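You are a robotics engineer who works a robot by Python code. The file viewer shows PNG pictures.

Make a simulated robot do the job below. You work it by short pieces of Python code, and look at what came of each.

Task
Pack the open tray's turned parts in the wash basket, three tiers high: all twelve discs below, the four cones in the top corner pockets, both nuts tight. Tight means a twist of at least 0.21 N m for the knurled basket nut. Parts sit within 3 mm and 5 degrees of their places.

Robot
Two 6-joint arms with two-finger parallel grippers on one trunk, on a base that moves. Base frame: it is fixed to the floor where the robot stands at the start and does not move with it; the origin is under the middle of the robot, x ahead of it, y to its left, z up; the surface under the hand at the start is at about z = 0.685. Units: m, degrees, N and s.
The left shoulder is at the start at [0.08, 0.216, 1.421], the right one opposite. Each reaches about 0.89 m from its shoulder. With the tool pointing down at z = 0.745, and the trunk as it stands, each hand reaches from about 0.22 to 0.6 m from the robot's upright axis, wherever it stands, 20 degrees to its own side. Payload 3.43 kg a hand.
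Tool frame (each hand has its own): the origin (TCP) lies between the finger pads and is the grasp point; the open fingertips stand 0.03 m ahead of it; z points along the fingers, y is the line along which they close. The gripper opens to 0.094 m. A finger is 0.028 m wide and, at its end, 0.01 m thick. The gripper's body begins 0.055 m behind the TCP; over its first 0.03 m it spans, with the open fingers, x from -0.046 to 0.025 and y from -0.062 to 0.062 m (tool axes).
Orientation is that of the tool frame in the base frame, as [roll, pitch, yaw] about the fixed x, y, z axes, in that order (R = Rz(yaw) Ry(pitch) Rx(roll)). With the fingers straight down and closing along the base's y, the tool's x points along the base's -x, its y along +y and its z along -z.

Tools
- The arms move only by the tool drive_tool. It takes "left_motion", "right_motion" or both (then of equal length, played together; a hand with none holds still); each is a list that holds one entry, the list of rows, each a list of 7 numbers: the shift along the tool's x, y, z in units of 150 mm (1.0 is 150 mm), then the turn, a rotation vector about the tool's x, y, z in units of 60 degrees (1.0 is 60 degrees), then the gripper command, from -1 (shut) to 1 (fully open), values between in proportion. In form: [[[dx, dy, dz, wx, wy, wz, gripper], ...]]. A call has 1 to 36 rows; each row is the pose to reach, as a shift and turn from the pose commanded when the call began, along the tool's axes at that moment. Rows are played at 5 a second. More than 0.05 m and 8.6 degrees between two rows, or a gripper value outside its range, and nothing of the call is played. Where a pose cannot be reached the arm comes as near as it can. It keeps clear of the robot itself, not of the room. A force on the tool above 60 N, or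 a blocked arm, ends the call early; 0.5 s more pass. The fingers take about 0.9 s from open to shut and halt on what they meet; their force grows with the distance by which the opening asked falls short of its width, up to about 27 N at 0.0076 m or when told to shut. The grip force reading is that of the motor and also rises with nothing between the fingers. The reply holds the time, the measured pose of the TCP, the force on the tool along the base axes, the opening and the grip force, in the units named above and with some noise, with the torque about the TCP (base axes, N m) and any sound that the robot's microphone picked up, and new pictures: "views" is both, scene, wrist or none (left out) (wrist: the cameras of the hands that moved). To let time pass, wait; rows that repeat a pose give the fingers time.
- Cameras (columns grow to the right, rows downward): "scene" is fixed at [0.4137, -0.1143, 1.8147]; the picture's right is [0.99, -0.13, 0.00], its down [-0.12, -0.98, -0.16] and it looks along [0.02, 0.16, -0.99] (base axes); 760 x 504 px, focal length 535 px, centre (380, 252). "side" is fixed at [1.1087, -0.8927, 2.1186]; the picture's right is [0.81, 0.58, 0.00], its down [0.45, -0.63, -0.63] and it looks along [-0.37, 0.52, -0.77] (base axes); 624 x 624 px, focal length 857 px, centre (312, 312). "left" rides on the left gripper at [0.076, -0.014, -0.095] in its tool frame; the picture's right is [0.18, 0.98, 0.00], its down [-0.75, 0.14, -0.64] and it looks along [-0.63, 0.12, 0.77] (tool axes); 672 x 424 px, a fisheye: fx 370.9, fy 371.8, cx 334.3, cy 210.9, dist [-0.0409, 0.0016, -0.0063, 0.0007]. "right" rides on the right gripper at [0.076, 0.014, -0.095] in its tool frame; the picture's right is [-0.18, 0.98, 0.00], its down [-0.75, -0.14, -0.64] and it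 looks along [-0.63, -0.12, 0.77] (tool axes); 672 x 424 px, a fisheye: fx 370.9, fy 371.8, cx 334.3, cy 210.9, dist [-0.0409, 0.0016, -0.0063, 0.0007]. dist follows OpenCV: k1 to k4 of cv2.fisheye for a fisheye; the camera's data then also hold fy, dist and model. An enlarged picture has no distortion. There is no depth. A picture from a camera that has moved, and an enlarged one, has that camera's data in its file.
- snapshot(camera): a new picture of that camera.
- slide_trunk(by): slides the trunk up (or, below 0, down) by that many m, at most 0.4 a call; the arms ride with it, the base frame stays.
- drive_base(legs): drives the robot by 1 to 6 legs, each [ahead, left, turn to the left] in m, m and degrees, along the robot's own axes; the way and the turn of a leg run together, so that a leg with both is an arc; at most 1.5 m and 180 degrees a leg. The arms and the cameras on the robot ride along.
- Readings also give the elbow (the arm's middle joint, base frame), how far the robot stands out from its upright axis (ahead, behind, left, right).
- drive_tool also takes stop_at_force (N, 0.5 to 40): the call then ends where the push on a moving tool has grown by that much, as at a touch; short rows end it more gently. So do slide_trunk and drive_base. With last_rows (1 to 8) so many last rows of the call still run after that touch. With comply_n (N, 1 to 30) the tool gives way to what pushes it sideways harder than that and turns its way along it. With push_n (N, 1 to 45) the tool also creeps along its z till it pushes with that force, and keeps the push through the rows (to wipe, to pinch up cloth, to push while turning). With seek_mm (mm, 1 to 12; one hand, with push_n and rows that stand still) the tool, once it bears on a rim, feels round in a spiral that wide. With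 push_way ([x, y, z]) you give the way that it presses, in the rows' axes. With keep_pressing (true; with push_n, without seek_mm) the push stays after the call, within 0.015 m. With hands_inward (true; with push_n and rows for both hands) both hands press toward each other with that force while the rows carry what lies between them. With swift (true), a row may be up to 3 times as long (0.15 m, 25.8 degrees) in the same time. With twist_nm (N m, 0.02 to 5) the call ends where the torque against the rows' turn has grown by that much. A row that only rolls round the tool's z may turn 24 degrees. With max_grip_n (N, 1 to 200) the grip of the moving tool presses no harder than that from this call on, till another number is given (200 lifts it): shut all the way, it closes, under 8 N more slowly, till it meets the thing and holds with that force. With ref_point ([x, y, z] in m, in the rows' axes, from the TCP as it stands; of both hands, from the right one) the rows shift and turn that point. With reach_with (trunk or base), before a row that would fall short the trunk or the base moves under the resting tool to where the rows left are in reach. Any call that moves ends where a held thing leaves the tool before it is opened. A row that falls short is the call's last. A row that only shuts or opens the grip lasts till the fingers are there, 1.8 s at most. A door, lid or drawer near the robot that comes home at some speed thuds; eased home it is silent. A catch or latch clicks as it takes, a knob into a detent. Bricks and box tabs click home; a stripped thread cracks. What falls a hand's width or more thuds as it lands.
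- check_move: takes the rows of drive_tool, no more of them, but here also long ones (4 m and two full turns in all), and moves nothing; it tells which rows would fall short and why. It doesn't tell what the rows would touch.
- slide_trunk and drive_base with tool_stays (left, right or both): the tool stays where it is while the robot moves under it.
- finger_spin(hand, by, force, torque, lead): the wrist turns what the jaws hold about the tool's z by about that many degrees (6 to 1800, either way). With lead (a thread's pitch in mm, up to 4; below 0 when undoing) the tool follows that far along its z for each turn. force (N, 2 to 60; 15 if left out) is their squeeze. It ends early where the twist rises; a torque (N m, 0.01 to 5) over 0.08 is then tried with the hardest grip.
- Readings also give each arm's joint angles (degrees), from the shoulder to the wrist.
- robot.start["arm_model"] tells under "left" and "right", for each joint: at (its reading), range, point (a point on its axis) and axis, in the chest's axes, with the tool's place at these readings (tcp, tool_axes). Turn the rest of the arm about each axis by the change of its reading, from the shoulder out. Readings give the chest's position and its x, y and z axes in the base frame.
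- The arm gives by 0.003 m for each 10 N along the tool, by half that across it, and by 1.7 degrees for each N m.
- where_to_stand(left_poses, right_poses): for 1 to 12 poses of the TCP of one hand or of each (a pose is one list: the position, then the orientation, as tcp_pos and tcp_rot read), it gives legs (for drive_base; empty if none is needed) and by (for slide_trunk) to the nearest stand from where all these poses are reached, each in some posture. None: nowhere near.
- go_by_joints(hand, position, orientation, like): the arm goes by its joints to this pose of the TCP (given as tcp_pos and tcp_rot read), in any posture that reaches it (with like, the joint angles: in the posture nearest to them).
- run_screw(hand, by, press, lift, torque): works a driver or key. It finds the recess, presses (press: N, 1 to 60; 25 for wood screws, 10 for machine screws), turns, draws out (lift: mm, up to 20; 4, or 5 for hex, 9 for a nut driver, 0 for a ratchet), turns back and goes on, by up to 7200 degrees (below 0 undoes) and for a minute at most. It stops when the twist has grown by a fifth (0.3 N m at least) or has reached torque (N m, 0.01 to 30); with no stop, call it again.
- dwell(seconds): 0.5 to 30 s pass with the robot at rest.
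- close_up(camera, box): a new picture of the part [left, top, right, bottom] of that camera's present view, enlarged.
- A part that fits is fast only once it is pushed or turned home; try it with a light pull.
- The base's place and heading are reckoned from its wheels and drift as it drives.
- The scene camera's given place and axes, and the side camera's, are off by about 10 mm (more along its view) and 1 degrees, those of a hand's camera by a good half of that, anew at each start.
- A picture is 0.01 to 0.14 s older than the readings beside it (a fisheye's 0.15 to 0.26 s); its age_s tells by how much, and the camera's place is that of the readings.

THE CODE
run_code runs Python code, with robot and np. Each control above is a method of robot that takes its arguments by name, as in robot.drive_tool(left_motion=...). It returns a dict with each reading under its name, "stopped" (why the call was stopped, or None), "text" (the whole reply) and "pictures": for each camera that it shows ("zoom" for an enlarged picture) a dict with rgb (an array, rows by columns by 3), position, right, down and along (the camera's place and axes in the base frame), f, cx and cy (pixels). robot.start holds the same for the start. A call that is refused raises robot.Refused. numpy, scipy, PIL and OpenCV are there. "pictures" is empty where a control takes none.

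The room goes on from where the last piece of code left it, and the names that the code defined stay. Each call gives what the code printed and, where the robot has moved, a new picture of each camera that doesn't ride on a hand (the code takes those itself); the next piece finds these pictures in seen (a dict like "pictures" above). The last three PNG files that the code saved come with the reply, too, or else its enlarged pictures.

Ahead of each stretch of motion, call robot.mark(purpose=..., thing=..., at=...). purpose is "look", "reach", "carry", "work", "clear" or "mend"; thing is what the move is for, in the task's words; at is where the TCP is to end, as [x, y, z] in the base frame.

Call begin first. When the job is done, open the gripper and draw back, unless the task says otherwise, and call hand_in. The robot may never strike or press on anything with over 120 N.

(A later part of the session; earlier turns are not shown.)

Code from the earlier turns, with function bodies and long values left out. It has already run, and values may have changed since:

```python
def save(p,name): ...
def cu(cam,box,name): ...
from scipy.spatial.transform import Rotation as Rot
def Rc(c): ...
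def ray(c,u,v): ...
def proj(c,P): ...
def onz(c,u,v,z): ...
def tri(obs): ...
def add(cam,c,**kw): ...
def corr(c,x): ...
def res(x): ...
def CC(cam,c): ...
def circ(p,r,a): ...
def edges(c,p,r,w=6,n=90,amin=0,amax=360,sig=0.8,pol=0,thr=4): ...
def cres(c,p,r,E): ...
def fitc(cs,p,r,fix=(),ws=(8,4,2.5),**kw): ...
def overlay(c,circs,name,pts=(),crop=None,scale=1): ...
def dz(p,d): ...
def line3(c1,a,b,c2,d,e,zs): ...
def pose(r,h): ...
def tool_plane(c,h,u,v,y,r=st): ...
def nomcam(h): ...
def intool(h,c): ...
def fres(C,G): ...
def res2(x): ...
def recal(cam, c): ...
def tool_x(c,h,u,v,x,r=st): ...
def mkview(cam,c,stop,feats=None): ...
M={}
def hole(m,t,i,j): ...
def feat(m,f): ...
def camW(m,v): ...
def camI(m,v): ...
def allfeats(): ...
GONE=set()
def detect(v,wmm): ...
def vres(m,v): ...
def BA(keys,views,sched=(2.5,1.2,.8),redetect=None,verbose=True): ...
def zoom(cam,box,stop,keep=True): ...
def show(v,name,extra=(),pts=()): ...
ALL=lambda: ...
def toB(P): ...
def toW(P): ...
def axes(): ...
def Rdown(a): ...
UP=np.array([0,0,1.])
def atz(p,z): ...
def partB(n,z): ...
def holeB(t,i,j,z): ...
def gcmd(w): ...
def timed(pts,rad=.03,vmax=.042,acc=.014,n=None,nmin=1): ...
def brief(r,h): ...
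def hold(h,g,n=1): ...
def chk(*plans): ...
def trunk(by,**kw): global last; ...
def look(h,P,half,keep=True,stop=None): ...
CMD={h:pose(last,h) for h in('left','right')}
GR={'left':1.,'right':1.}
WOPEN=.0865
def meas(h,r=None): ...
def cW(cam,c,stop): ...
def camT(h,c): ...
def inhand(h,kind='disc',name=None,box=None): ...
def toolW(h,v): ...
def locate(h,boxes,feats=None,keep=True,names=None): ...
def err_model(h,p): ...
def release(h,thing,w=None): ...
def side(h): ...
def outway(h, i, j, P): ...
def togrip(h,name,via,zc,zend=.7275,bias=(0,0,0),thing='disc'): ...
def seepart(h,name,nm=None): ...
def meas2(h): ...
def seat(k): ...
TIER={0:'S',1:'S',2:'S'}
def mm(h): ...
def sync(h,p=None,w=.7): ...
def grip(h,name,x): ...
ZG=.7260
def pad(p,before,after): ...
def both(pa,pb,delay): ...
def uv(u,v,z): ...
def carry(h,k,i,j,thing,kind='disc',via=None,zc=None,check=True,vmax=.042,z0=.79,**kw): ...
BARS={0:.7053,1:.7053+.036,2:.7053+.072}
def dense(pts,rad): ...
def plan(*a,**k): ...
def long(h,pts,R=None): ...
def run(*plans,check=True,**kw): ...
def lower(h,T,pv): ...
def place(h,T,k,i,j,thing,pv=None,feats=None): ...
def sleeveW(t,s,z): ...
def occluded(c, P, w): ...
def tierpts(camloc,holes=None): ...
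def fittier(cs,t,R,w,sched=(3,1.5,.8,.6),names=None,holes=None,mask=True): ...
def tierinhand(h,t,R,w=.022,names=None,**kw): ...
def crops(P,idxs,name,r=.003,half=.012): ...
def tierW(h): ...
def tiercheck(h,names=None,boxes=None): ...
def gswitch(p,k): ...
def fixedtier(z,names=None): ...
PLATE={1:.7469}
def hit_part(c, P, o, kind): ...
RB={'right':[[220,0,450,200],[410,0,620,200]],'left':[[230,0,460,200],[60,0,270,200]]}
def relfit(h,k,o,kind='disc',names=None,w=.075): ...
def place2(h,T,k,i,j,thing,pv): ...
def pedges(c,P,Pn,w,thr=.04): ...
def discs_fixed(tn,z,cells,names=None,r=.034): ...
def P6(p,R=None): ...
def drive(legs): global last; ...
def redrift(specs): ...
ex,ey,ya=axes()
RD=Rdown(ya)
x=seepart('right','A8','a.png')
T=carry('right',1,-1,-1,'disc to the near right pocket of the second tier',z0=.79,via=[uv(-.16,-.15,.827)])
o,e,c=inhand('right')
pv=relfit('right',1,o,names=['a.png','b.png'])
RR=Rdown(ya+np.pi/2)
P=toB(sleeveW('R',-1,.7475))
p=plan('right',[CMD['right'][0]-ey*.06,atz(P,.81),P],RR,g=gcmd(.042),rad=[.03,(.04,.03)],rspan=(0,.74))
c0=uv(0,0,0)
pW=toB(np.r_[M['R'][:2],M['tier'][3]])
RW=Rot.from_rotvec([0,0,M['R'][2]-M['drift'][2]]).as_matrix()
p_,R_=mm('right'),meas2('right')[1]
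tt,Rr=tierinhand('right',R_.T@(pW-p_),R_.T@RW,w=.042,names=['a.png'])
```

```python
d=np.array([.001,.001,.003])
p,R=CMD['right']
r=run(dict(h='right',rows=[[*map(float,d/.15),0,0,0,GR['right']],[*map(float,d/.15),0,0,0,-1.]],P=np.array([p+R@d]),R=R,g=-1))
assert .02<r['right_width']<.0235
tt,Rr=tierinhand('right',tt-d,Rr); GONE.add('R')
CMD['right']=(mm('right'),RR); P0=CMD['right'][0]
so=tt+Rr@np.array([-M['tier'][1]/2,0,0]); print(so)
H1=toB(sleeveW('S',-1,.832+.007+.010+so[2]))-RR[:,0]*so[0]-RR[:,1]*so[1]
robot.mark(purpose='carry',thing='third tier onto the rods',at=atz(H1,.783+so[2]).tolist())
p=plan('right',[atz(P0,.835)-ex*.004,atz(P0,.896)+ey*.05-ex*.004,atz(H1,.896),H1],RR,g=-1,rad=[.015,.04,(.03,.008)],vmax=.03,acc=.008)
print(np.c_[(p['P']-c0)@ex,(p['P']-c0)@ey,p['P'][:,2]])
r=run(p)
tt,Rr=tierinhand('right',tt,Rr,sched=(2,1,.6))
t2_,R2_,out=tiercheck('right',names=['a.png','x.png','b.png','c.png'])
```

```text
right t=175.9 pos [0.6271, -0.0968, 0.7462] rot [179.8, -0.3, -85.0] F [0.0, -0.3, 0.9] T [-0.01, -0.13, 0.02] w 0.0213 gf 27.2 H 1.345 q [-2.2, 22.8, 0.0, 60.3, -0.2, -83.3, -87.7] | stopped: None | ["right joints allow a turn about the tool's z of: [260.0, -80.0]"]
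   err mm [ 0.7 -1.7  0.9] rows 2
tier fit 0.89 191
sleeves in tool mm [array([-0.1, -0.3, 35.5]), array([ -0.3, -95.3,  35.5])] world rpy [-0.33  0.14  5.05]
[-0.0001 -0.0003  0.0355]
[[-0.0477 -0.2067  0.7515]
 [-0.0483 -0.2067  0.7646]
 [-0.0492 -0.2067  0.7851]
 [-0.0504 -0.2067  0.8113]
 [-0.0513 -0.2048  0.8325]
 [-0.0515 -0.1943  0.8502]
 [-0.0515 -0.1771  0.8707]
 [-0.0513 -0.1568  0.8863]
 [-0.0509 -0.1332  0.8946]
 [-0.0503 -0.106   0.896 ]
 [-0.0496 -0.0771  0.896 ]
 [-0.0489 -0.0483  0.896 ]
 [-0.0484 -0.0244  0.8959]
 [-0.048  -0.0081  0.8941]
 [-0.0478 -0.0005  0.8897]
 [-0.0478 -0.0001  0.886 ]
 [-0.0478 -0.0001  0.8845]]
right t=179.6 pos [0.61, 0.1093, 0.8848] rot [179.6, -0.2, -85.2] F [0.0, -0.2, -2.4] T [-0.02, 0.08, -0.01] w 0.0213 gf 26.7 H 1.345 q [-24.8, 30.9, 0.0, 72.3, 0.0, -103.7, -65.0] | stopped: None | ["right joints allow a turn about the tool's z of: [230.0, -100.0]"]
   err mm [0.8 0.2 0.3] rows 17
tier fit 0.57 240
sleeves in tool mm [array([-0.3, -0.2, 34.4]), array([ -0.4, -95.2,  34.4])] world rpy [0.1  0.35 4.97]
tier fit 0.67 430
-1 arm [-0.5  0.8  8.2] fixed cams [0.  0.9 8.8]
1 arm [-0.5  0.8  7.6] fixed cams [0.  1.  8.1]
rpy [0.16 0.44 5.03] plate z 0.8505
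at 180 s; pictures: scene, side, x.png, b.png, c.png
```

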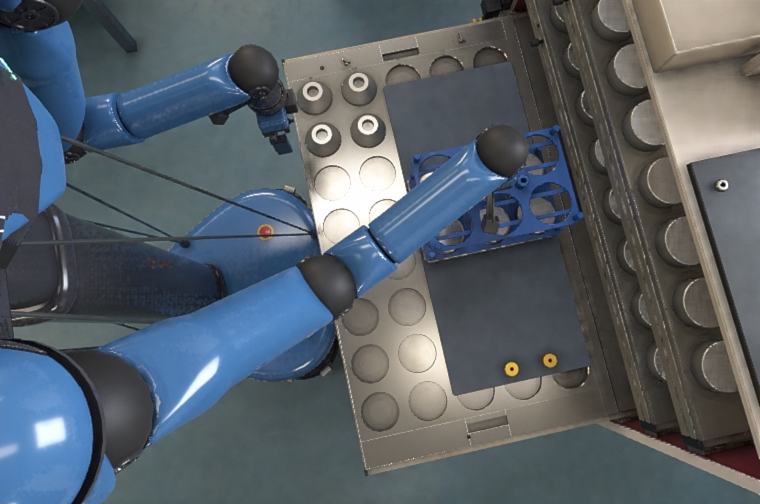

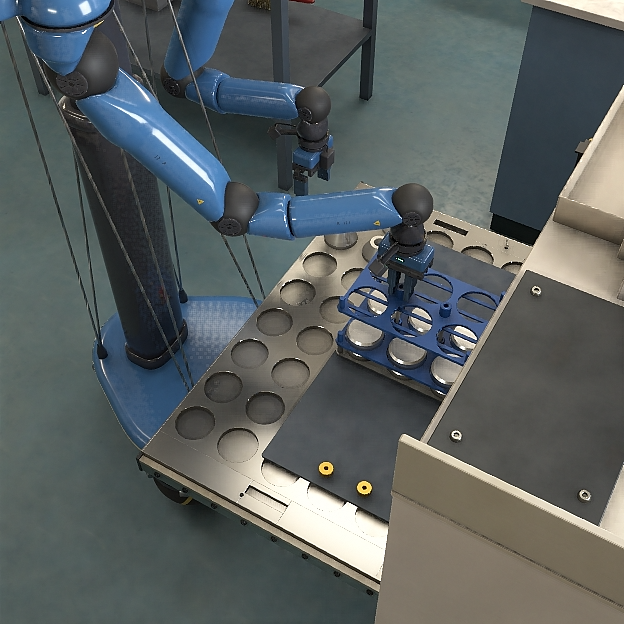

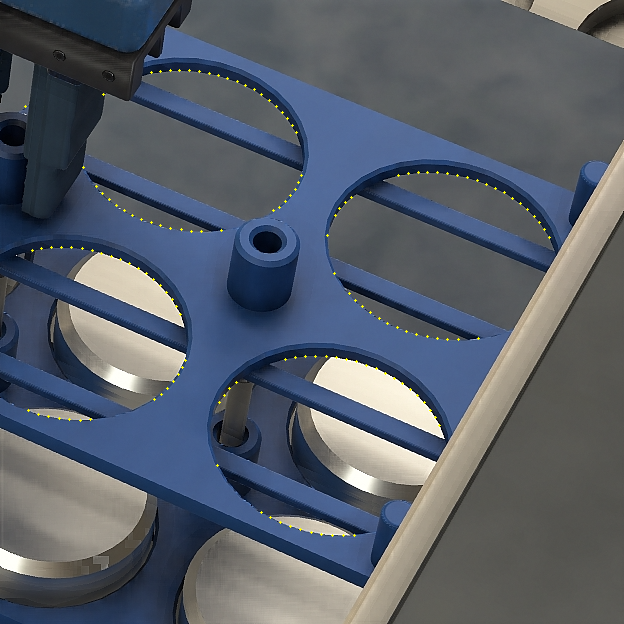

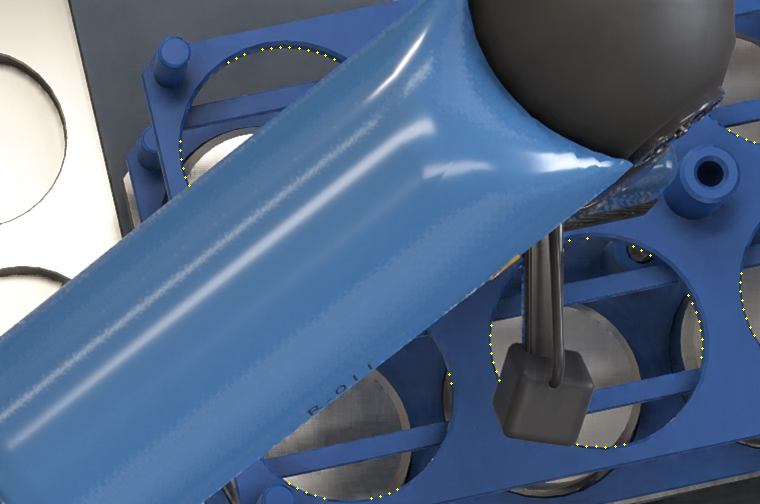

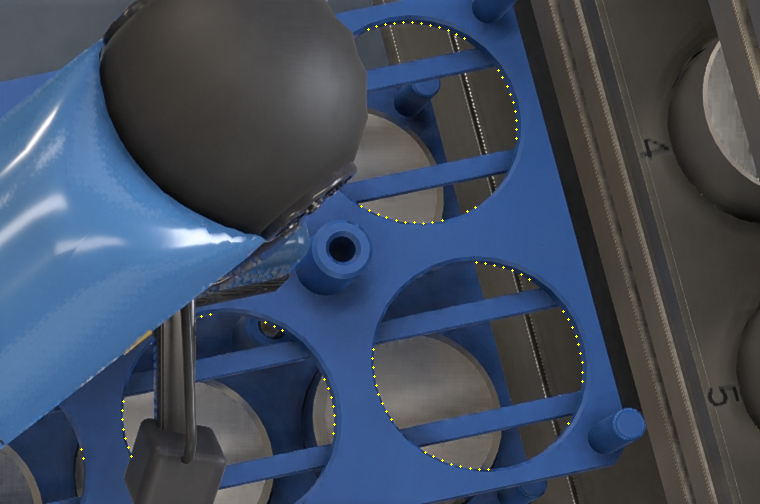

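```python
CMD['right']=(H1+np.array([0,.0011,0]),RR)
p=plan('right',[H1-UP*.003,H1-UP*.0695],RR,g=-1,rad=.001,vmax=.0045,acc=.0009); print(len(p['rows']))
r=run(p,stop_at_force=4)
t2_,R2_,out=tiercheck('right',names=['a.png','x.png','x.png','b.png'])
```

```text
19
right t=183.8 pos [0.609, 0.1092, 0.8176] rot [179.9, -0.2, -85.1] F [2.4, -0.7, -1.8] T [0.04, -0.09, 0.01] w 0.0213 gf 27.0 H 1.345 q [-24.8, 30.4, 0.0, 61.1, -0.1, -91.7, -65.0] | stopped: stopped in row 18 (right hand): the force on the tool changed by as much as was asked; the commanded pose now lies on the row's line, as far along as the tool got | ["right joints allow a turn about the tool's z of: [230.0, -100.0]", "stopped in row 18 (right hand): the force on the tool changed by as much as was asked; the commanded pose now lies on the row's line, as far along as the tool got"]
   err mm [-0.2  0.1  2.6] rows 19
tier fit 0.8 376
-1 arm [ -1.6  -0.4 -59. ] fixed cams [ -0.3   0.4 -59. ]
1 arm [ -1.6  -0.2 -59.2] fixed cams [ -0.3   0.5 -59.3]
rpy [0.14 0.14 5.01] plate z 0.7829
at 184 s; pictures: scene, side, a.png, x.png, b.png
```

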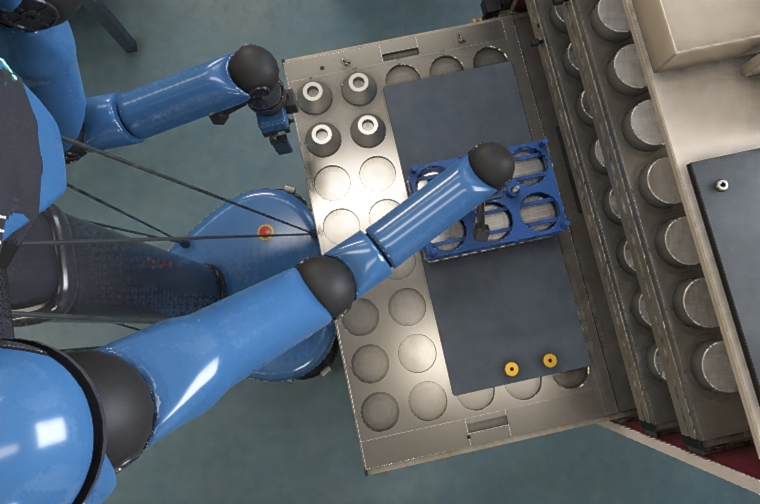

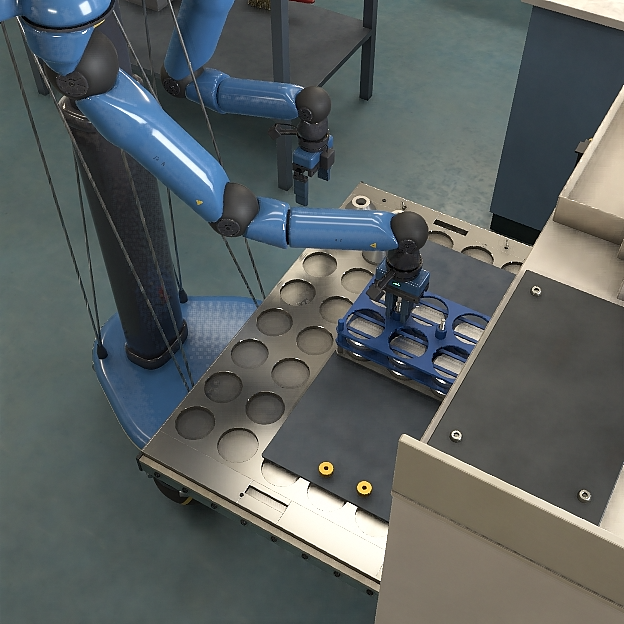

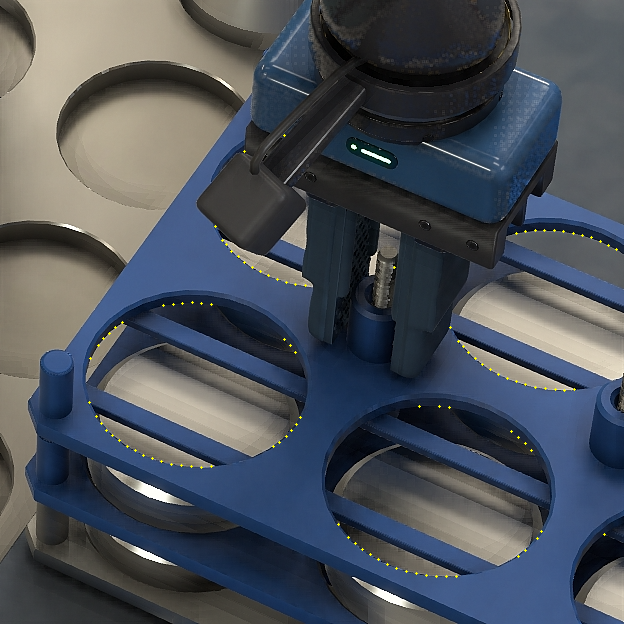

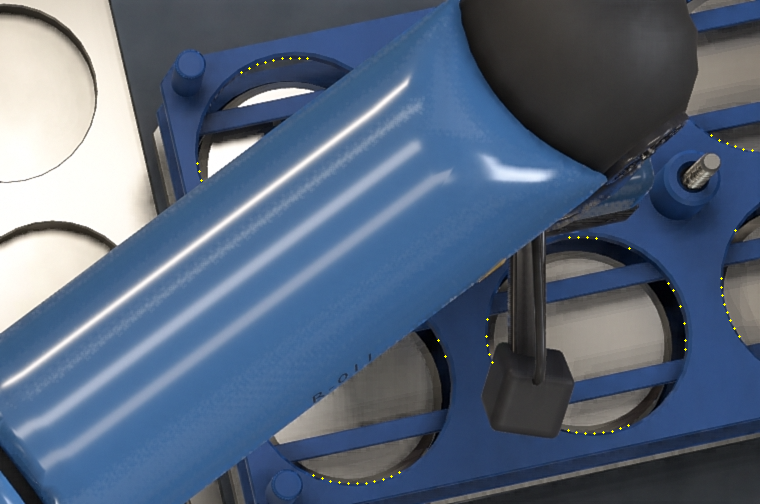

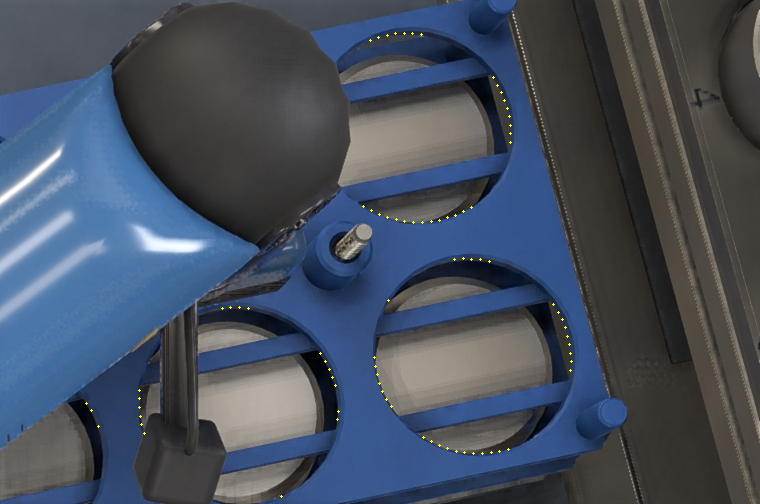

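```python
CMD['right']=(mm('right'),RR)
release('right','third tier',w=.042)
PN=toB(np.r_[M['nut1'],.80])-ex*.075+ey*.03
pr=plan('right',[atz(CMD['right'][0],.848),uv(-.05,-.11,.848),PN],RD,g=gcmd(.044),rad=[(.012,.02),.05],rspan=(.25,1))
CMD['left']=(mm('left'),Rdown(np.radians(4.9)))
P=partB('A2',ZG)
pl=plan('left',[atz(P,.80),atz(P,.7285)],RD,g=gcmd(WOPEN),rad=[(.04,.02)])
pr,pl=both(pr,pl,max(0,len(pr['rows'])-len(pl['rows'])))
robot.mark(purpose='reach',thing='cone',at=P.tolist())
r=run(pr,pl); sync('left'); sync('right')
x=seepart('left','A2','a.png')
M['T3']=fixedtier(.783,names=['b.png','x.png','x.png','c.png'])
```

```text
right t=184.5 pos [0.6084, 0.1088, 0.8181] rot [179.8, -0.2, -85.1] F [0.8, 0.4, -0.8] T [0.0, 0.03, -0.01] w 0.0419 gf 0.1 H 1.345 q [-24.9, 30.3, 0.0, 61.2, -0.1, -91.8, -64.9] | stopped: None | ["right joints allow a turn about the tool's z of: [230.0, -100.0]"]
   err mm [0.5 0.2 0.7] rows 1
right t=188.7 pos [0.5926, -0.2032, 0.8036] rot [179.9, -0.3, -175.2] F [-0.7, -0.1, 0.6] T [-0.01, -0.01, -0.01] w 0.0435 gf 0.0 H 1.345 q [11.0, 15.1, 0.0, 82.0, 0.0, -97.4, -10.8] | stopped: None | ["left joints allow a turn about the tool's z of: [170.0, -170.0]", "right joints allow a turn about the tool's z of: [180.0, -160.0]"]
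   err mm [2.9 0.5 3.6] rows 19
left t=188.7 pos [0.3411, 0.3041, 0.7291] rot [-180.0, -0.2, -175.2] F [-0.8, -0.9, -0.1] T [-0.02, -0.03, 0.0] w 0.0869 gf 0.0 H 1.345 q [2.4, -18.3, 0.0, 104.7, -0.1, -86.6, -2.7] | stopped: None | ["left joints allow a turn about the tool's z of: [170.0, -170.0]", "right joints allow a turn about the tool's z of: [180.0, -160.0]"]
   err mm [-0.2 -1.3  0.6] rows 19
part in tool mm [-0.2  0.9 -2.1] expected [-0.3  1.1 -2.2] 0.15 89
tier fit 0.94 588
tier at [0.6543 0.1135 0.7826] off mm [-0.1  0.7 -0.4] rpy [0.14 0.23 5.03] 4.97
at 189 s; pictures: scene, side, b.png, x.png, c.png
```

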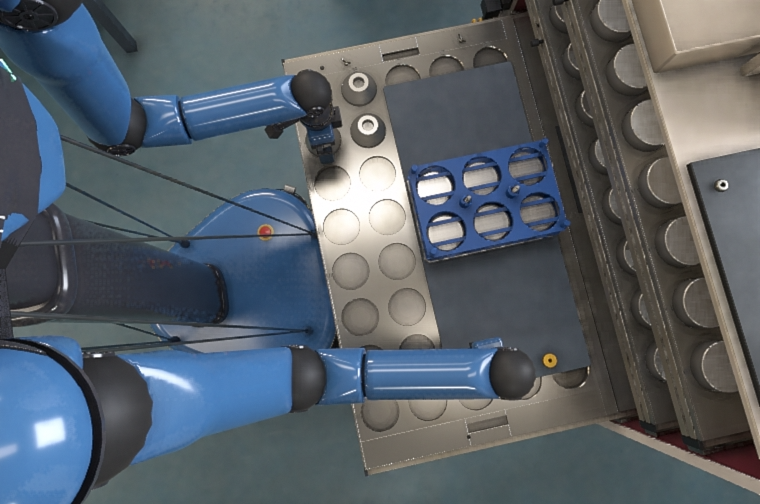

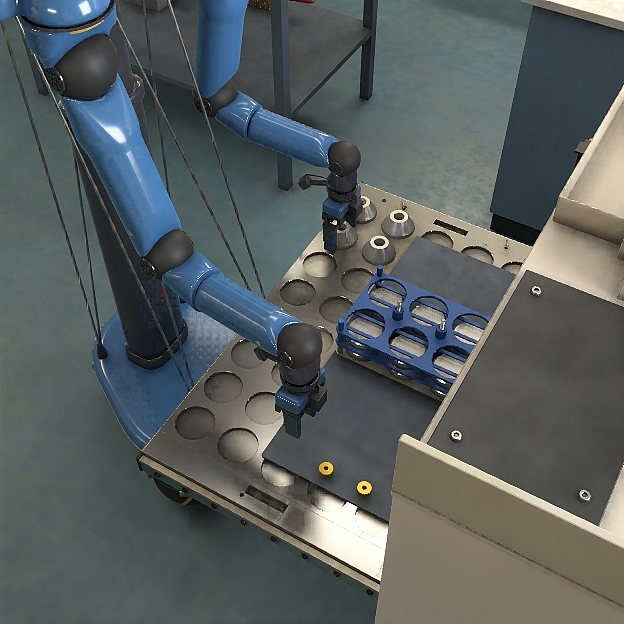

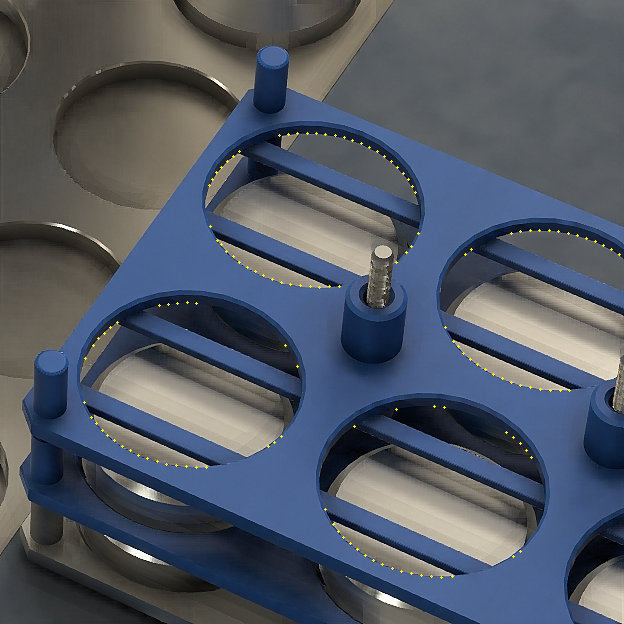

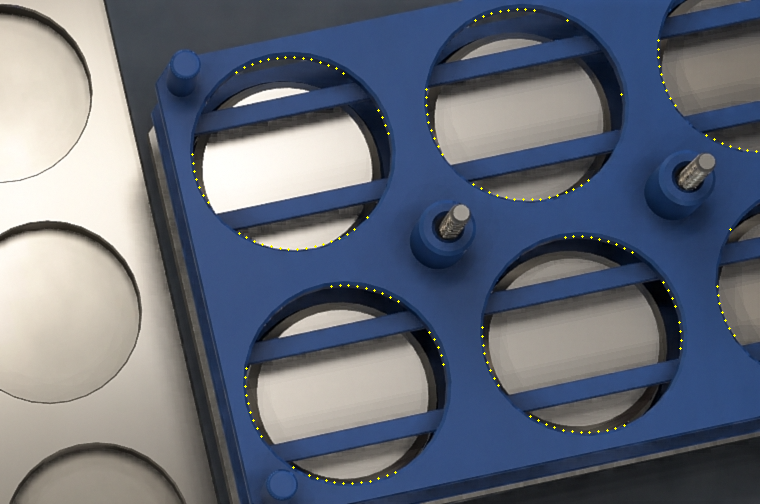

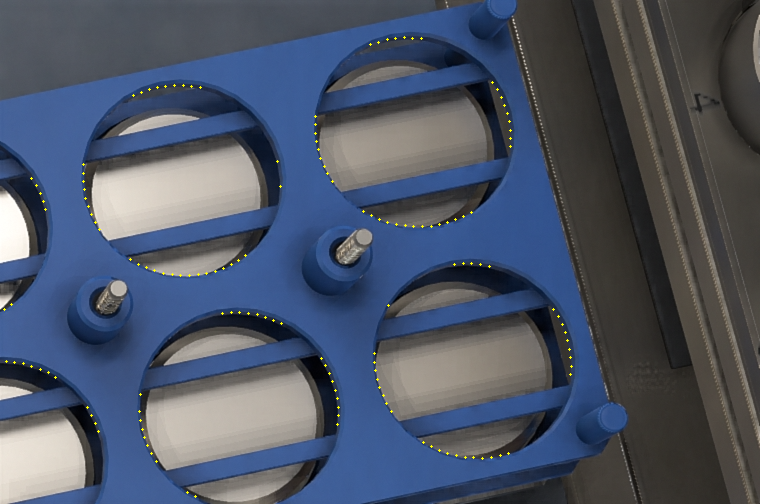

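```python
TIER[2]='T3'; PLATE[2]=.7829; BARS[2]=.7829-.0052
assert x[2]<.001
grip('left','A2',x)
T=carry('left',2,-1,-1,'cone to the near right corner pocket of the top tier',kind='cone',z0=.81,via=[uv(-.19,.03,.863)])
o,e,c=inhand('left','cone',name='c.png'); pv=relfit('left',2,o,kind='cone',names=['a.png','b.png']); print(pv,T)
c2=camT('left',robot.close_up(camera='left',box=RB['left'][0])['pictures']['zoom'])
print(fitc([c2],np.array([o[0],o[1],o[2]+.045]),.038,fix='xyr',ws=(14,6,3),amin=-35,amax=35,thr=2))
```

```text
left t=190.0 pos [0.3408, 0.3051, 0.7272] rot [-179.9, -0.2, -175.2] F [0.1, -0.2, 0.3] T [0.07, 0.02, -0.02] w 0.0753 gf 26.9 H 1.345 q [2.8, -18.2, 0.0, 104.4, -0.1, -86.4, -3.1] | stopped: None | ["left joints allow a turn about the tool's z of: [170.0, -170.0]"]
   err mm [-0.4 -0.1  0.6] rows 2
in hand mm [ 0.2  0.  -3.6] 0.14 90
left t=194.0 pos [0.5659, 0.0579, 0.8344] rot [180.0, -0.2, -175.2] F [0.7, -0.2, -3.7] T [-0.03, 0.0, -0.01] w 0.0753 gf 27.1 H 1.345 q [-30.1, 25.0, 0.0, 72.6, 0.1, -97.8, 29.8] | stopped: None | ["left joints allow a turn about the tool's z of: [200.0, -140.0]"]
   err mm [-0.6 -0.4  1.4] rows 17
in hand mm [ 0.1  0.  -3.6] 0.12 90
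relfit 0.35 19 vis-meas mm [ 0.2  1.3 -2.3]
[0.567  0.0595 0.8319] [0.5665 0.0583 0.819 ]
(array([0.0001, 0.    , 0.0412, 0.038 ]), np.float64(0.2635188190801871), 90)
at 194 s; pictures: scene, side, c.png, a.png, b.png
```

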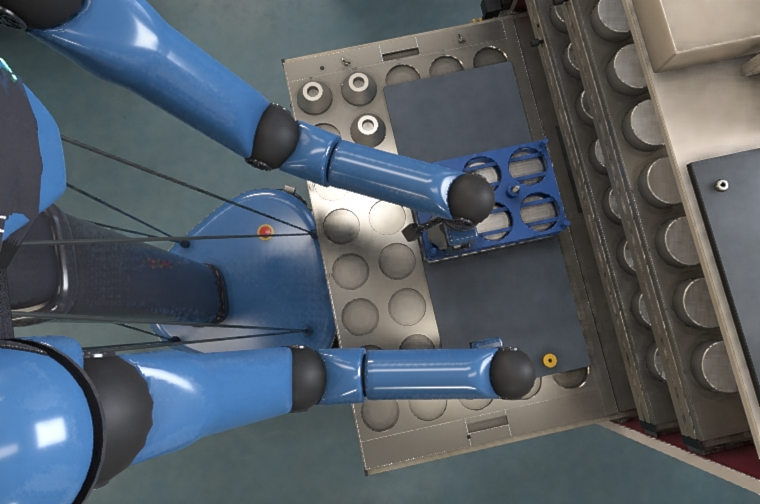

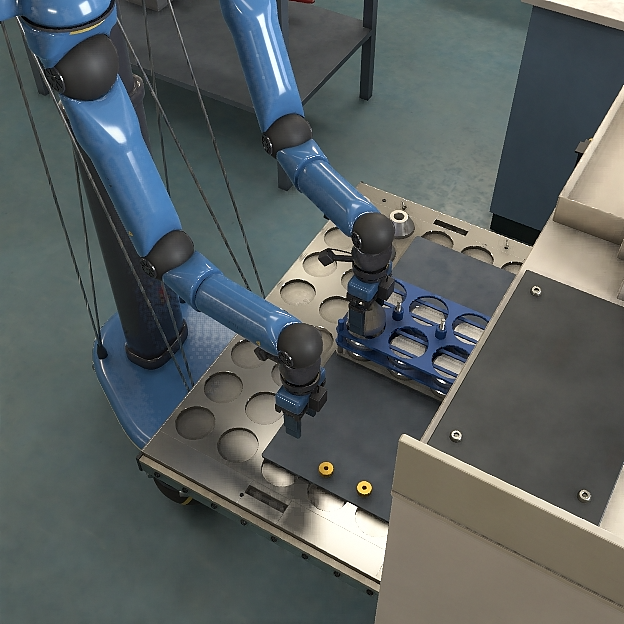

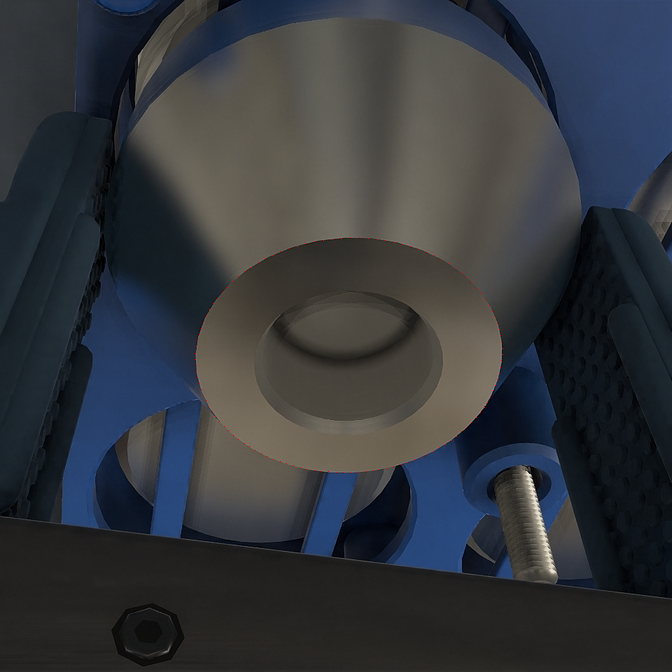

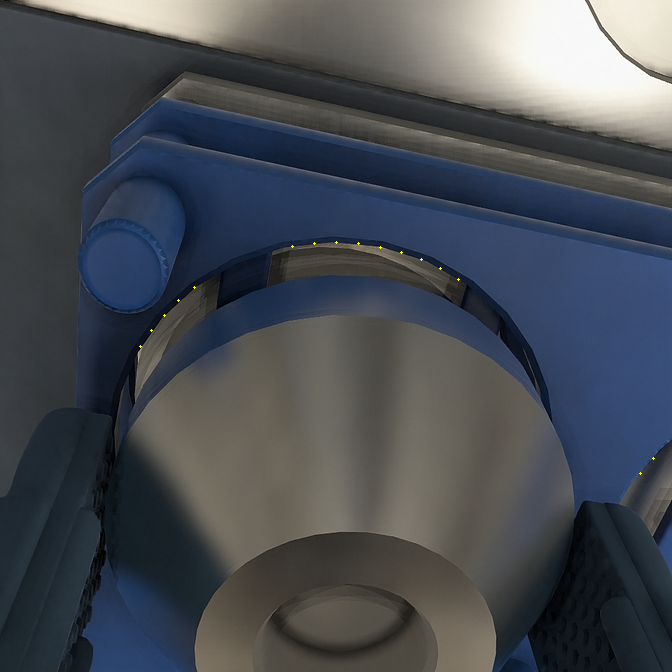

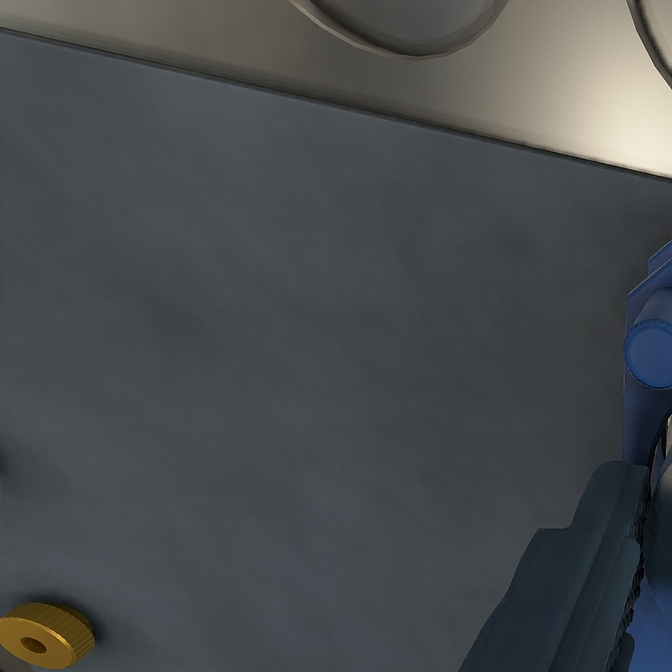

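```python
RB['left']=[[230,0,460,200],[60,0,270,200],[440,30,650,250]]
pv=relfit('left',2,o,kind='cone'); print(pv,mm('left'))
m=mm('left'); pv=.6*pv+.4*m; pv[2]=.3*pv[2]+.7*m[2]
place2('left',T,2,-1,-1,'cone in the near right corner pocket',pv)
togrip('left','A1',[uv(-.19,.03,.862),uv(-.27,.22,.862)*0+atz(uv(-.25,.2,0),.862)][:1],.862,zend=.7285,thing='cone')
x=seepart('left','A1','a.png'); assert x[2]<.002
grip('left','A1',x)
T=carry('left',2,-1,1,'cone to the near left corner pocket of the top tier',kind='cone',z0=.80,via=[uv(-.18,.14,.863)])
o,e,c=inhand('left','cone'); pv=relfit('left',2,o,kind='cone',names=['a.png','b.png','c.png']); print(pv,T,mm('left'))
```

```text
relfit 0.56 53 vis-meas mm [-0.   1.3 -2. ]
[0.5668 0.0595 0.8322] [0.5668 0.0582 0.8342]
left t=195.7 pos [0.5656, 0.0596, 0.8191] rot [179.9, -0.2, -175.2] F [0.0, 0.0, -0.8] T [-0.03, -0.04, -0.02] w 0.0753 gf 27.0 H 1.345 q [-30.2, 24.9, 0.0, 70.2, 0.1, -95.3, 29.8] | stopped: None | ["left joints allow a turn about the tool's z of: [200.0, -140.0]"]
   err mm [-0.9  1.3  1.1] rows 6
seat dz mm 0.3 xy [-0.6  0.9]
left t=196.4 pos [0.5665, 0.0591, 0.8199] rot [179.9, -0.2, -175.2] F [-0.6, -0.5, -0.1] T [-0.04, -0.02, -0.01] w 0.0859 gf 0.0 H 1.345 q [-30.1, 25.0, 0.0, 70.0, 0.1, -95.2, 29.8] | stopped: None | ["left joints allow a turn about the tool's z of: [200.0, -140.0]"]
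   err mm [0.  0.8 1.9] rows 1
left t=200.5 pos [0.3313, 0.4024, 0.73] rot [179.9, -0.2, -175.2] F [0.0, 1.1, -0.6] T [0.01, 0.03, 0.03] w 0.0859 gf 0.1 H 1.345 q [24.9, -14.7, 0.0, 102.2, -0.2, -87.7, -25.2] | stopped: None | ["left joints allow a turn about the tool's z of: [140.0, -190.0]"]
   err mm [-1.3 -0.5  1.5] rows 19
part in tool mm [-1.2 -0.7  0.2] expected [-0.5  0.1 -1. ] 0.15 87
left t=201.8 pos [0.3316, 0.402, 0.7254] rot [179.9, -0.2, -175.2] F [-0.7, 0.6, 1.9] T [-0.08, 0.1, -0.02] w 0.0747 gf 27.2 H 1.345 q [24.7, -14.5, 0.0, 101.4, -0.2, -87.1, -25.0] | stopped: None | ["left joints allow a turn about the tool's z of: [140.0, -190.0]"]
   err mm [-1.7 -0.2 -0.8] rows 2
in hand mm [ 0.   0.  -4.1] 0.15 89
left t=205.5 pos [0.5591, 0.1517, 0.8303] rot [179.9, -0.2, -175.2] F [0.7, 0.2, -4.4] T [-0.06, 0.02, 0.03] w 0.0747 gf 26.8 H 1.345 q [-20.1, 18.2, 0.0, 82.5, 0.0, -101.0, 19.8] | stopped: None | ["left joints allow a turn about the tool's z of: [190.0, -150.0]"]
   err mm [ 1.1 -1.3 -2.2] rows 17
in hand mm [-0.1  0.  -4.1] 0.13 89
relfit 0.42 22 vis-meas mm [-0.3  1.5  3.3]
[0.5589 0.1529 0.8333] [0.558  0.153  0.8185] [0.5592 0.1514 0.83  ]
at 206 s; pictures: scene, side, a.png, b.png, c.png
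```

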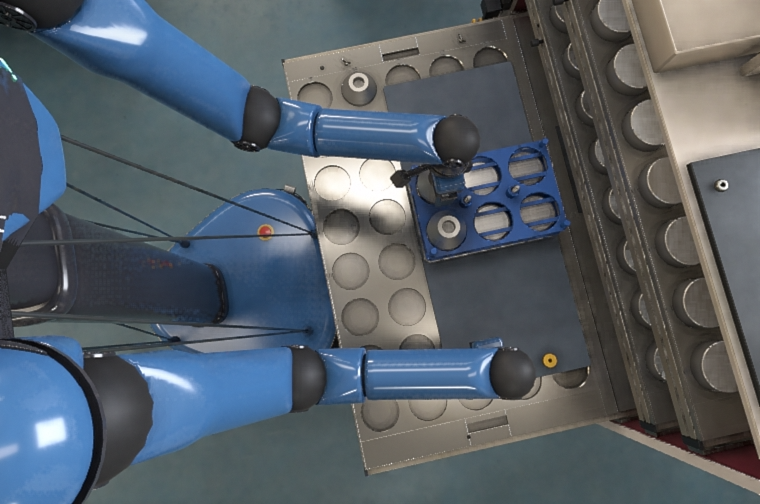

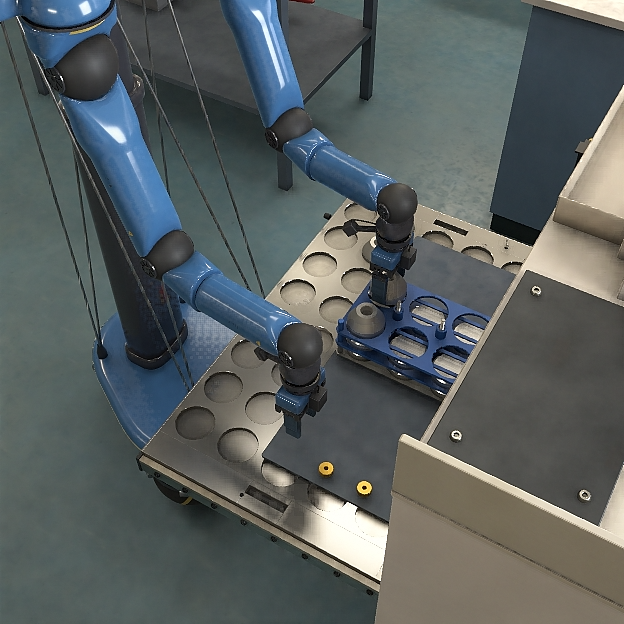

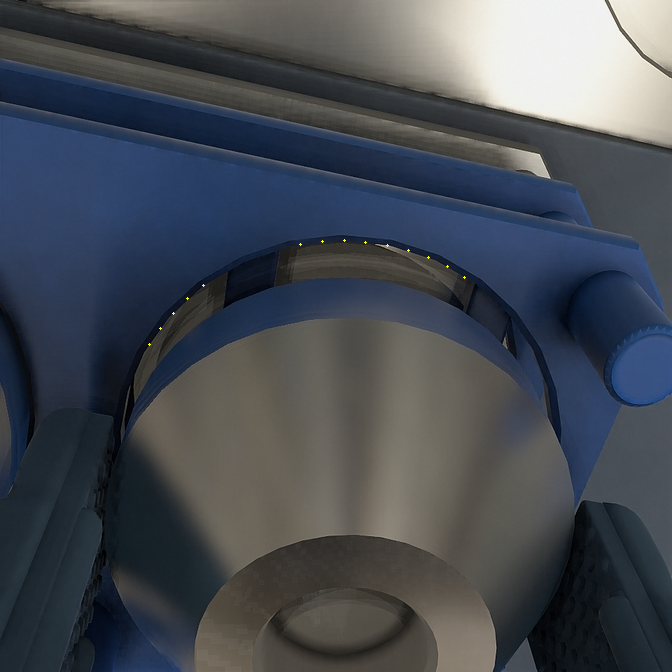

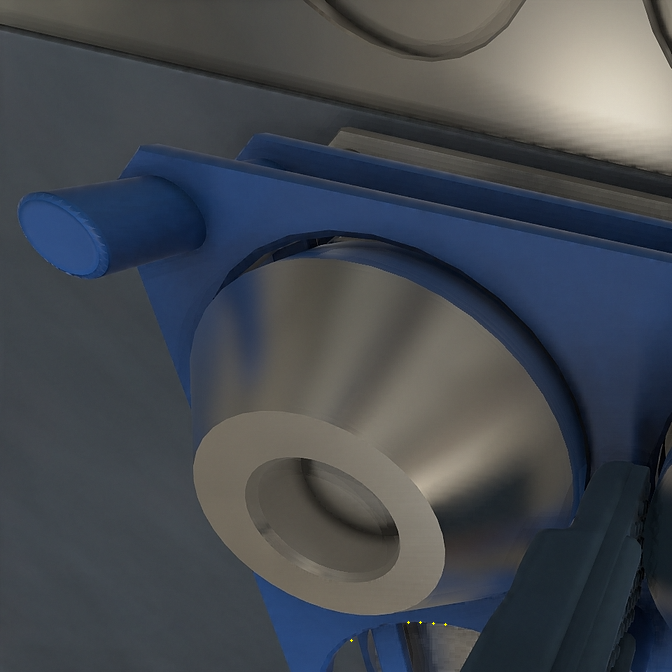

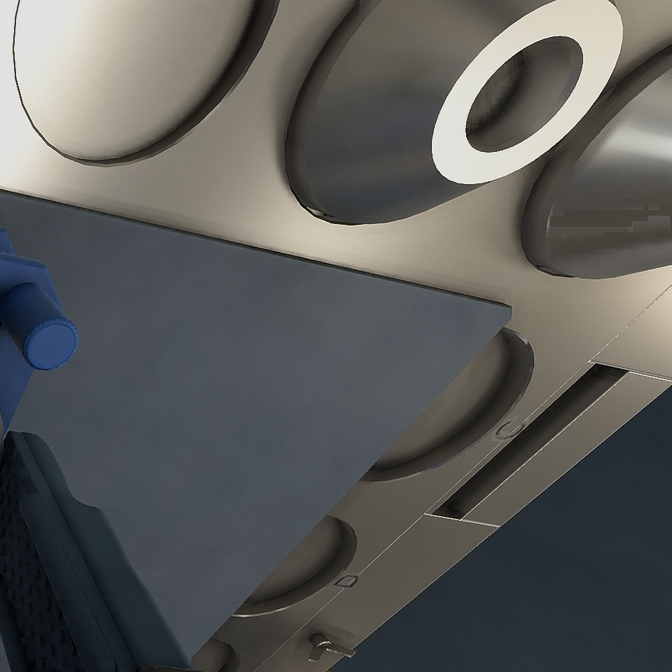

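```python
m=mm('left'); pv=.75*pv+.25*m; pv[2]=.8325
place2('left',T,2,-1,1,'cone in the near left corner pocket',pv)
P=partB('B2',ZG); robot.mark(purpose='reach',thing='cone',at=P.tolist())
r=run(plan('left',[atz(CMD['left'][0],.866),uv(-.18,.14,.866),atz(P,.81)-ex*.075+ey*.03],RD,rad=[(.012,.025),.05]))
r=drive([[.075,-.03,0]])
r=trunk(-.025); sync('left'); sync('right')
vs=redrift([('left',[240,40,480,270]),('left',[430,40,650,260]),('left',[30,40,250,260]),('right',[250,60,420,260]),('right',[500,0,672,220])])
ex,ey,ya=axes(); RD=Rdown(ya)
show(vs[0],'a.png'); show(vs[1],'b.png'); show(vs[3],'c.png')
print(mm('left'),partB('B2',.78))
```

```text
left t=207.3 pos [0.5585, 0.1525, 0.8178] rot [179.9, -0.2, -175.2] F [0.3, -0.2, -1.3] T [0.01, -0.01, 0.01] w 0.0747 gf 27.1 H 1.345 q [-20.0, 18.2, 0.0, 80.3, 0.0, -98.8, 19.7] | stopped: stopped in row 6 (left hand): the force on the tool changed by as much as was asked; the commanded pose now lies on the row's line, as far along as the tool got | ["left joints allow a turn about the tool's z of: [190.0, -150.0]", "stopped in row 6 (left hand): the force on the tool changed by as much as was asked; the commanded pose now lies on the row's line, as far along as the tool got"]
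   err mm [ 0.5 -0.5  0.3] rows 6
seat dz mm -0.3 xy [ 0.7 -1.2]
left t=208.1 pos [0.5588, 0.1529, 0.8178] rot [179.9, -0.2, -175.2] F [-0.8, 0.1, -0.5] T [0.01, 0.01, -0.01] w 0.0867 gf 0.2 H 1.345 q [-20.0, 18.1, 0.0, 80.4, 0.0, -98.8, 19.7] | stopped: None | ["left joints allow a turn about the tool's z of: [190.0, -150.0]"]
   err mm [0.3 0.4 0. ] rows 1
left t=211.1 pos [0.3613, 0.3359, 0.8126] rot [180.0, -0.2, -175.2] F [0.0, 0.7, 0.1] T [0.0, -0.02, -0.05] w 0.0867 gf 0.1 H 1.345 q [8.8, -14.6, 0.0, 116.8, -0.1, -102.6, -9.2] | stopped: None | ["left joints allow a turn about the tool's z of: [160.0, -180.0]"]
   err mm [-2.  -1.4  2.6] rows 14
left t=212.2 pos [0.4447, 0.3099, 0.811] rot [179.8, -0.5, -175.4] F [0.0, 0.1, -0.7] T [-0.01, 0.02, -0.02] w 0.0867 gf 0.0 H 1.345 q [8.7, -14.5, 0.0, 116.8, -0.2, -102.6, -9.1] | stopped: None | []
right t=212.2 pos [0.6734, -0.2299, 0.8003] rot [179.8, -0.6, -175.1] F [0.7, -0.1, -1.2] T [0.03, 0.01, -0.03] w 0.0435 gf 0.1 H 1.345 q [11.0, 15.1, 0.0, 81.9, 0.0, -97.5, -10.9] | stopped: None | []
[0.1234, 0.0282, 4.8]
left t=213.3 pos [0.4398, 0.3117, 0.7885] rot [179.9, -0.3, -175.4] F [-0.9, -0.5, 0.0] T [0.03, -0.03, 0.0] w 0.0867 gf 0.1 H 1.320 q [8.8, -14.6, 0.0, 116.9, -0.1, -102.6, -9.1] | stopped: None | []
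   err mm [-5.6  1.7  2.6]
right t=213.3 pos [0.6686, -0.2278, 0.7781] rot [180.0, -0.3, -175.2] F [0.2, 0.3, 0.9] T [0.02, 0.01, -0.02] w 0.0435 gf 0.2 H 1.320 q [11.0, 15.0, 0.0, 82.0, 0.0, -97.4, -10.9] | stopped: None | []
   err mm [-4.   2.9  2.8]
drift [-0.0019  0.0007  0.0037] +- [0.0004 0.0004 0.0009]
pn_left_96 [ 0.7 -0.5 -0. ] [0.01 0.01 0.02] +- [0.4 0.4 0.3] [0.05 0.05 0.04]
pn_right_96 [-0.5  0.4  0.5] [-0.01 -0.02 -0.  ] +- [0.4 0.4 0.4] [0.05 0.05 0.05]
[('l', 96, 1, 0.36), ('l', 96, 1, 0.24), ('r', 96, 2, 1.41), ('r', 96, 1, 1.61)]
[0.4409 0.3113 0.7883] [0.4411 0.3133 0.78  ]
at 213 s; pictures: scene, side, a.png, b.png, c.png
```

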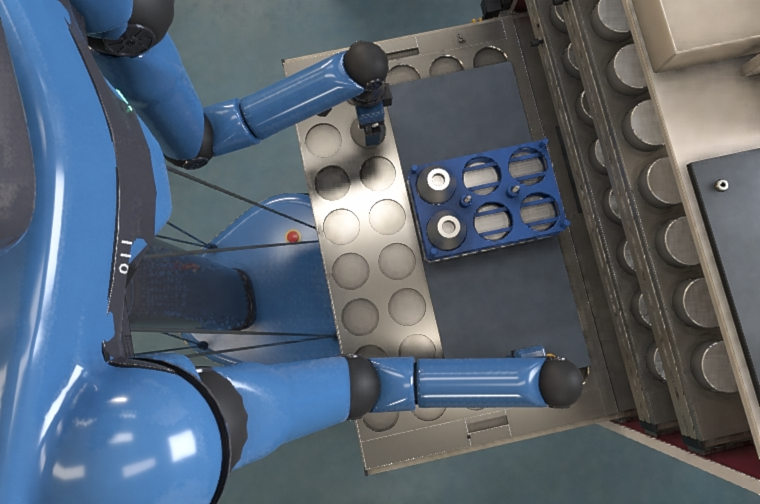

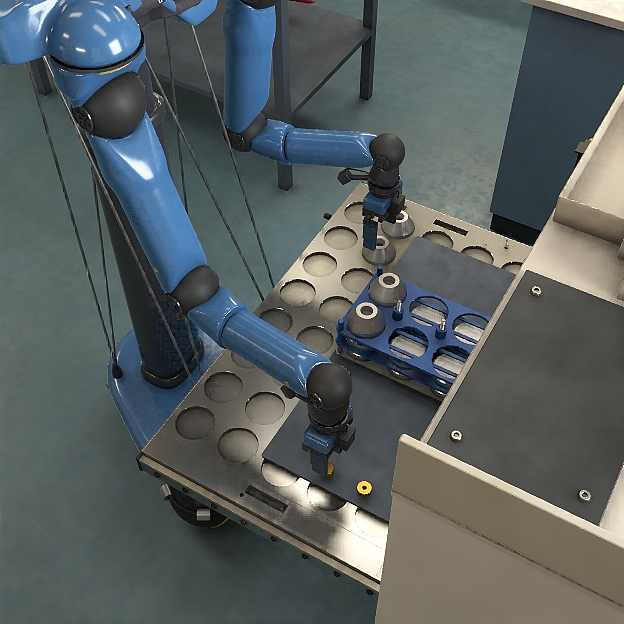

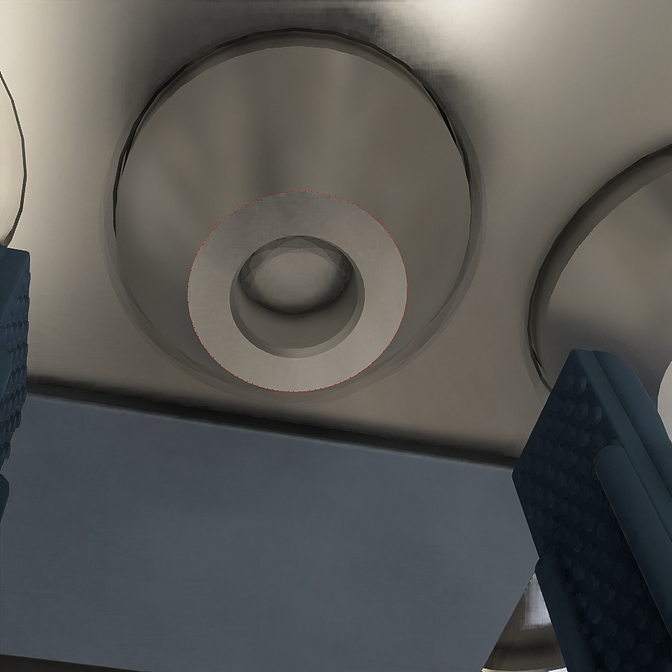

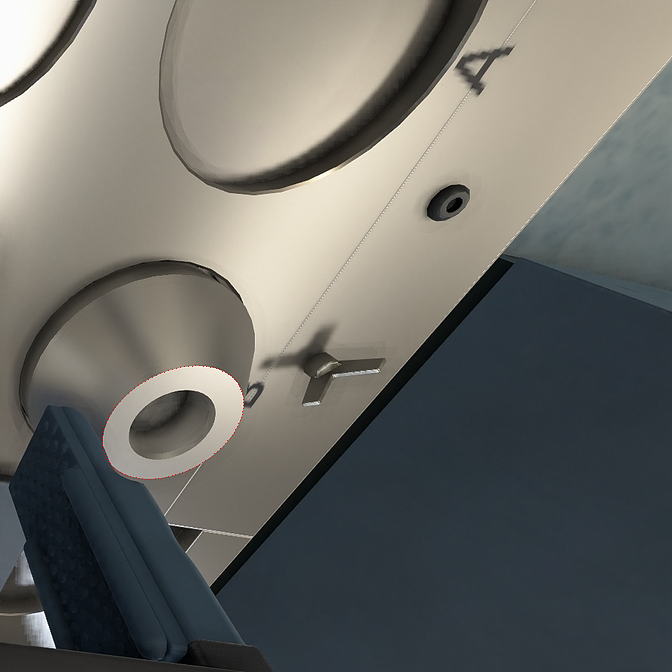

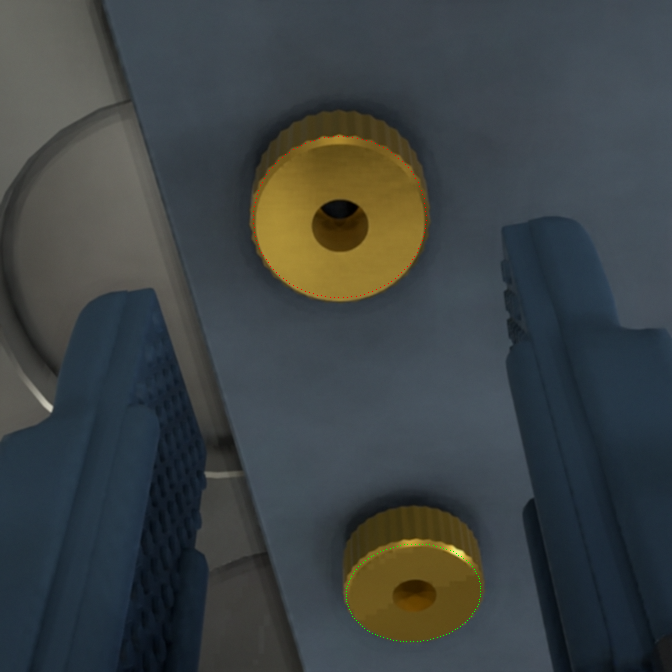

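```python
CMD['left']=(mm('left'),Rdown(np.radians(4.7))); CMD['right']=(mm('right'),Rdown(np.radians(4.8)))
P=partB('B2',ZG)
r=run(plan('left',[atz(P,.765),atz(P,.7285)],RD,rad=.01)); sync('left')
x=seepart('left','B2','a.png'); assert x[2]<.002
grip('left','B2',x)
T=carry('left',2,1,-1,'cone to the far right corner pocket of the top tier',kind='cone',z0=.80,zc=.885,via=[uv(-.09,.17,.857),uv(.03,.07,.886)])
o,e,c=inhand('left','cone'); pv=relfit('left',2,o,kind='cone',names=['a.png','b.png','c.png']); print(pv,T,mm('left'))
```

```text
left t=215.3 pos [0.4431, 0.3144, 0.7278] rot [179.9, -0.3, -175.4] F [0.7, -0.2, 0.1] T [0.01, 0.0, -0.02] w 0.0867 gf 0.0 H 1.321 q [9.0, -14.3, 0.0, 106.0, -0.1, -92.0, -9.3] | stopped: None | ["left joints allow a turn about the tool's z of: [160.0, -180.0]"]
   err mm [ 2.   1.1 -0.7] rows 6
part in tool mm [ 0.8 -0.8 -2.3] expected [ 1.7 -0.3 -2.2] 0.19 88
left t=216.6 pos [0.4414, 0.3122, 0.7261] rot [179.8, -0.3, -175.4] F [0.8, -0.6, 1.3] T [0.01, -0.02, -0.02] w 0.0748 gf 26.5 H 1.321 q [8.9, -14.5, 0.0, 105.9, -0.2, -91.6, -9.2] | stopped: None | ["left joints allow a turn about the tool's z of: [160.0, -180.0]"]
   err mm [-0.7 -0.6 -0.7] rows 2
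in hand mm [ 0.2  0.1 -4.1] 0.2 88
left t=220.9 pos [0.7551, 0.0709, 0.8299] rot [179.8, -0.4, -175.4] F [-0.3, -0.3, -3.3] T [0.02, -0.01, -0.02] w 0.0748 gf 27.1 H 1.322 q [-22.4, 44.5, 0.0, 42.8, 0.0, -87.6, 22.1] | stopped: None | ["left joints allow a turn about the tool's z of: [190.0, -150.0]"]
   err mm [-0.2 -2.1 -2.6] rows 19
in hand mm [ 0.1  0.1 -4.1] 0.19 90
relfit 0.83 76 vis-meas mm [-1.8 -1.8  1.4]
[0.7541 0.0694 0.8319] [0.7553 0.073  0.8185] [0.7559 0.0712 0.8305]
at 221 s; pictures: scene, side, a.png, b.png, c.png
```

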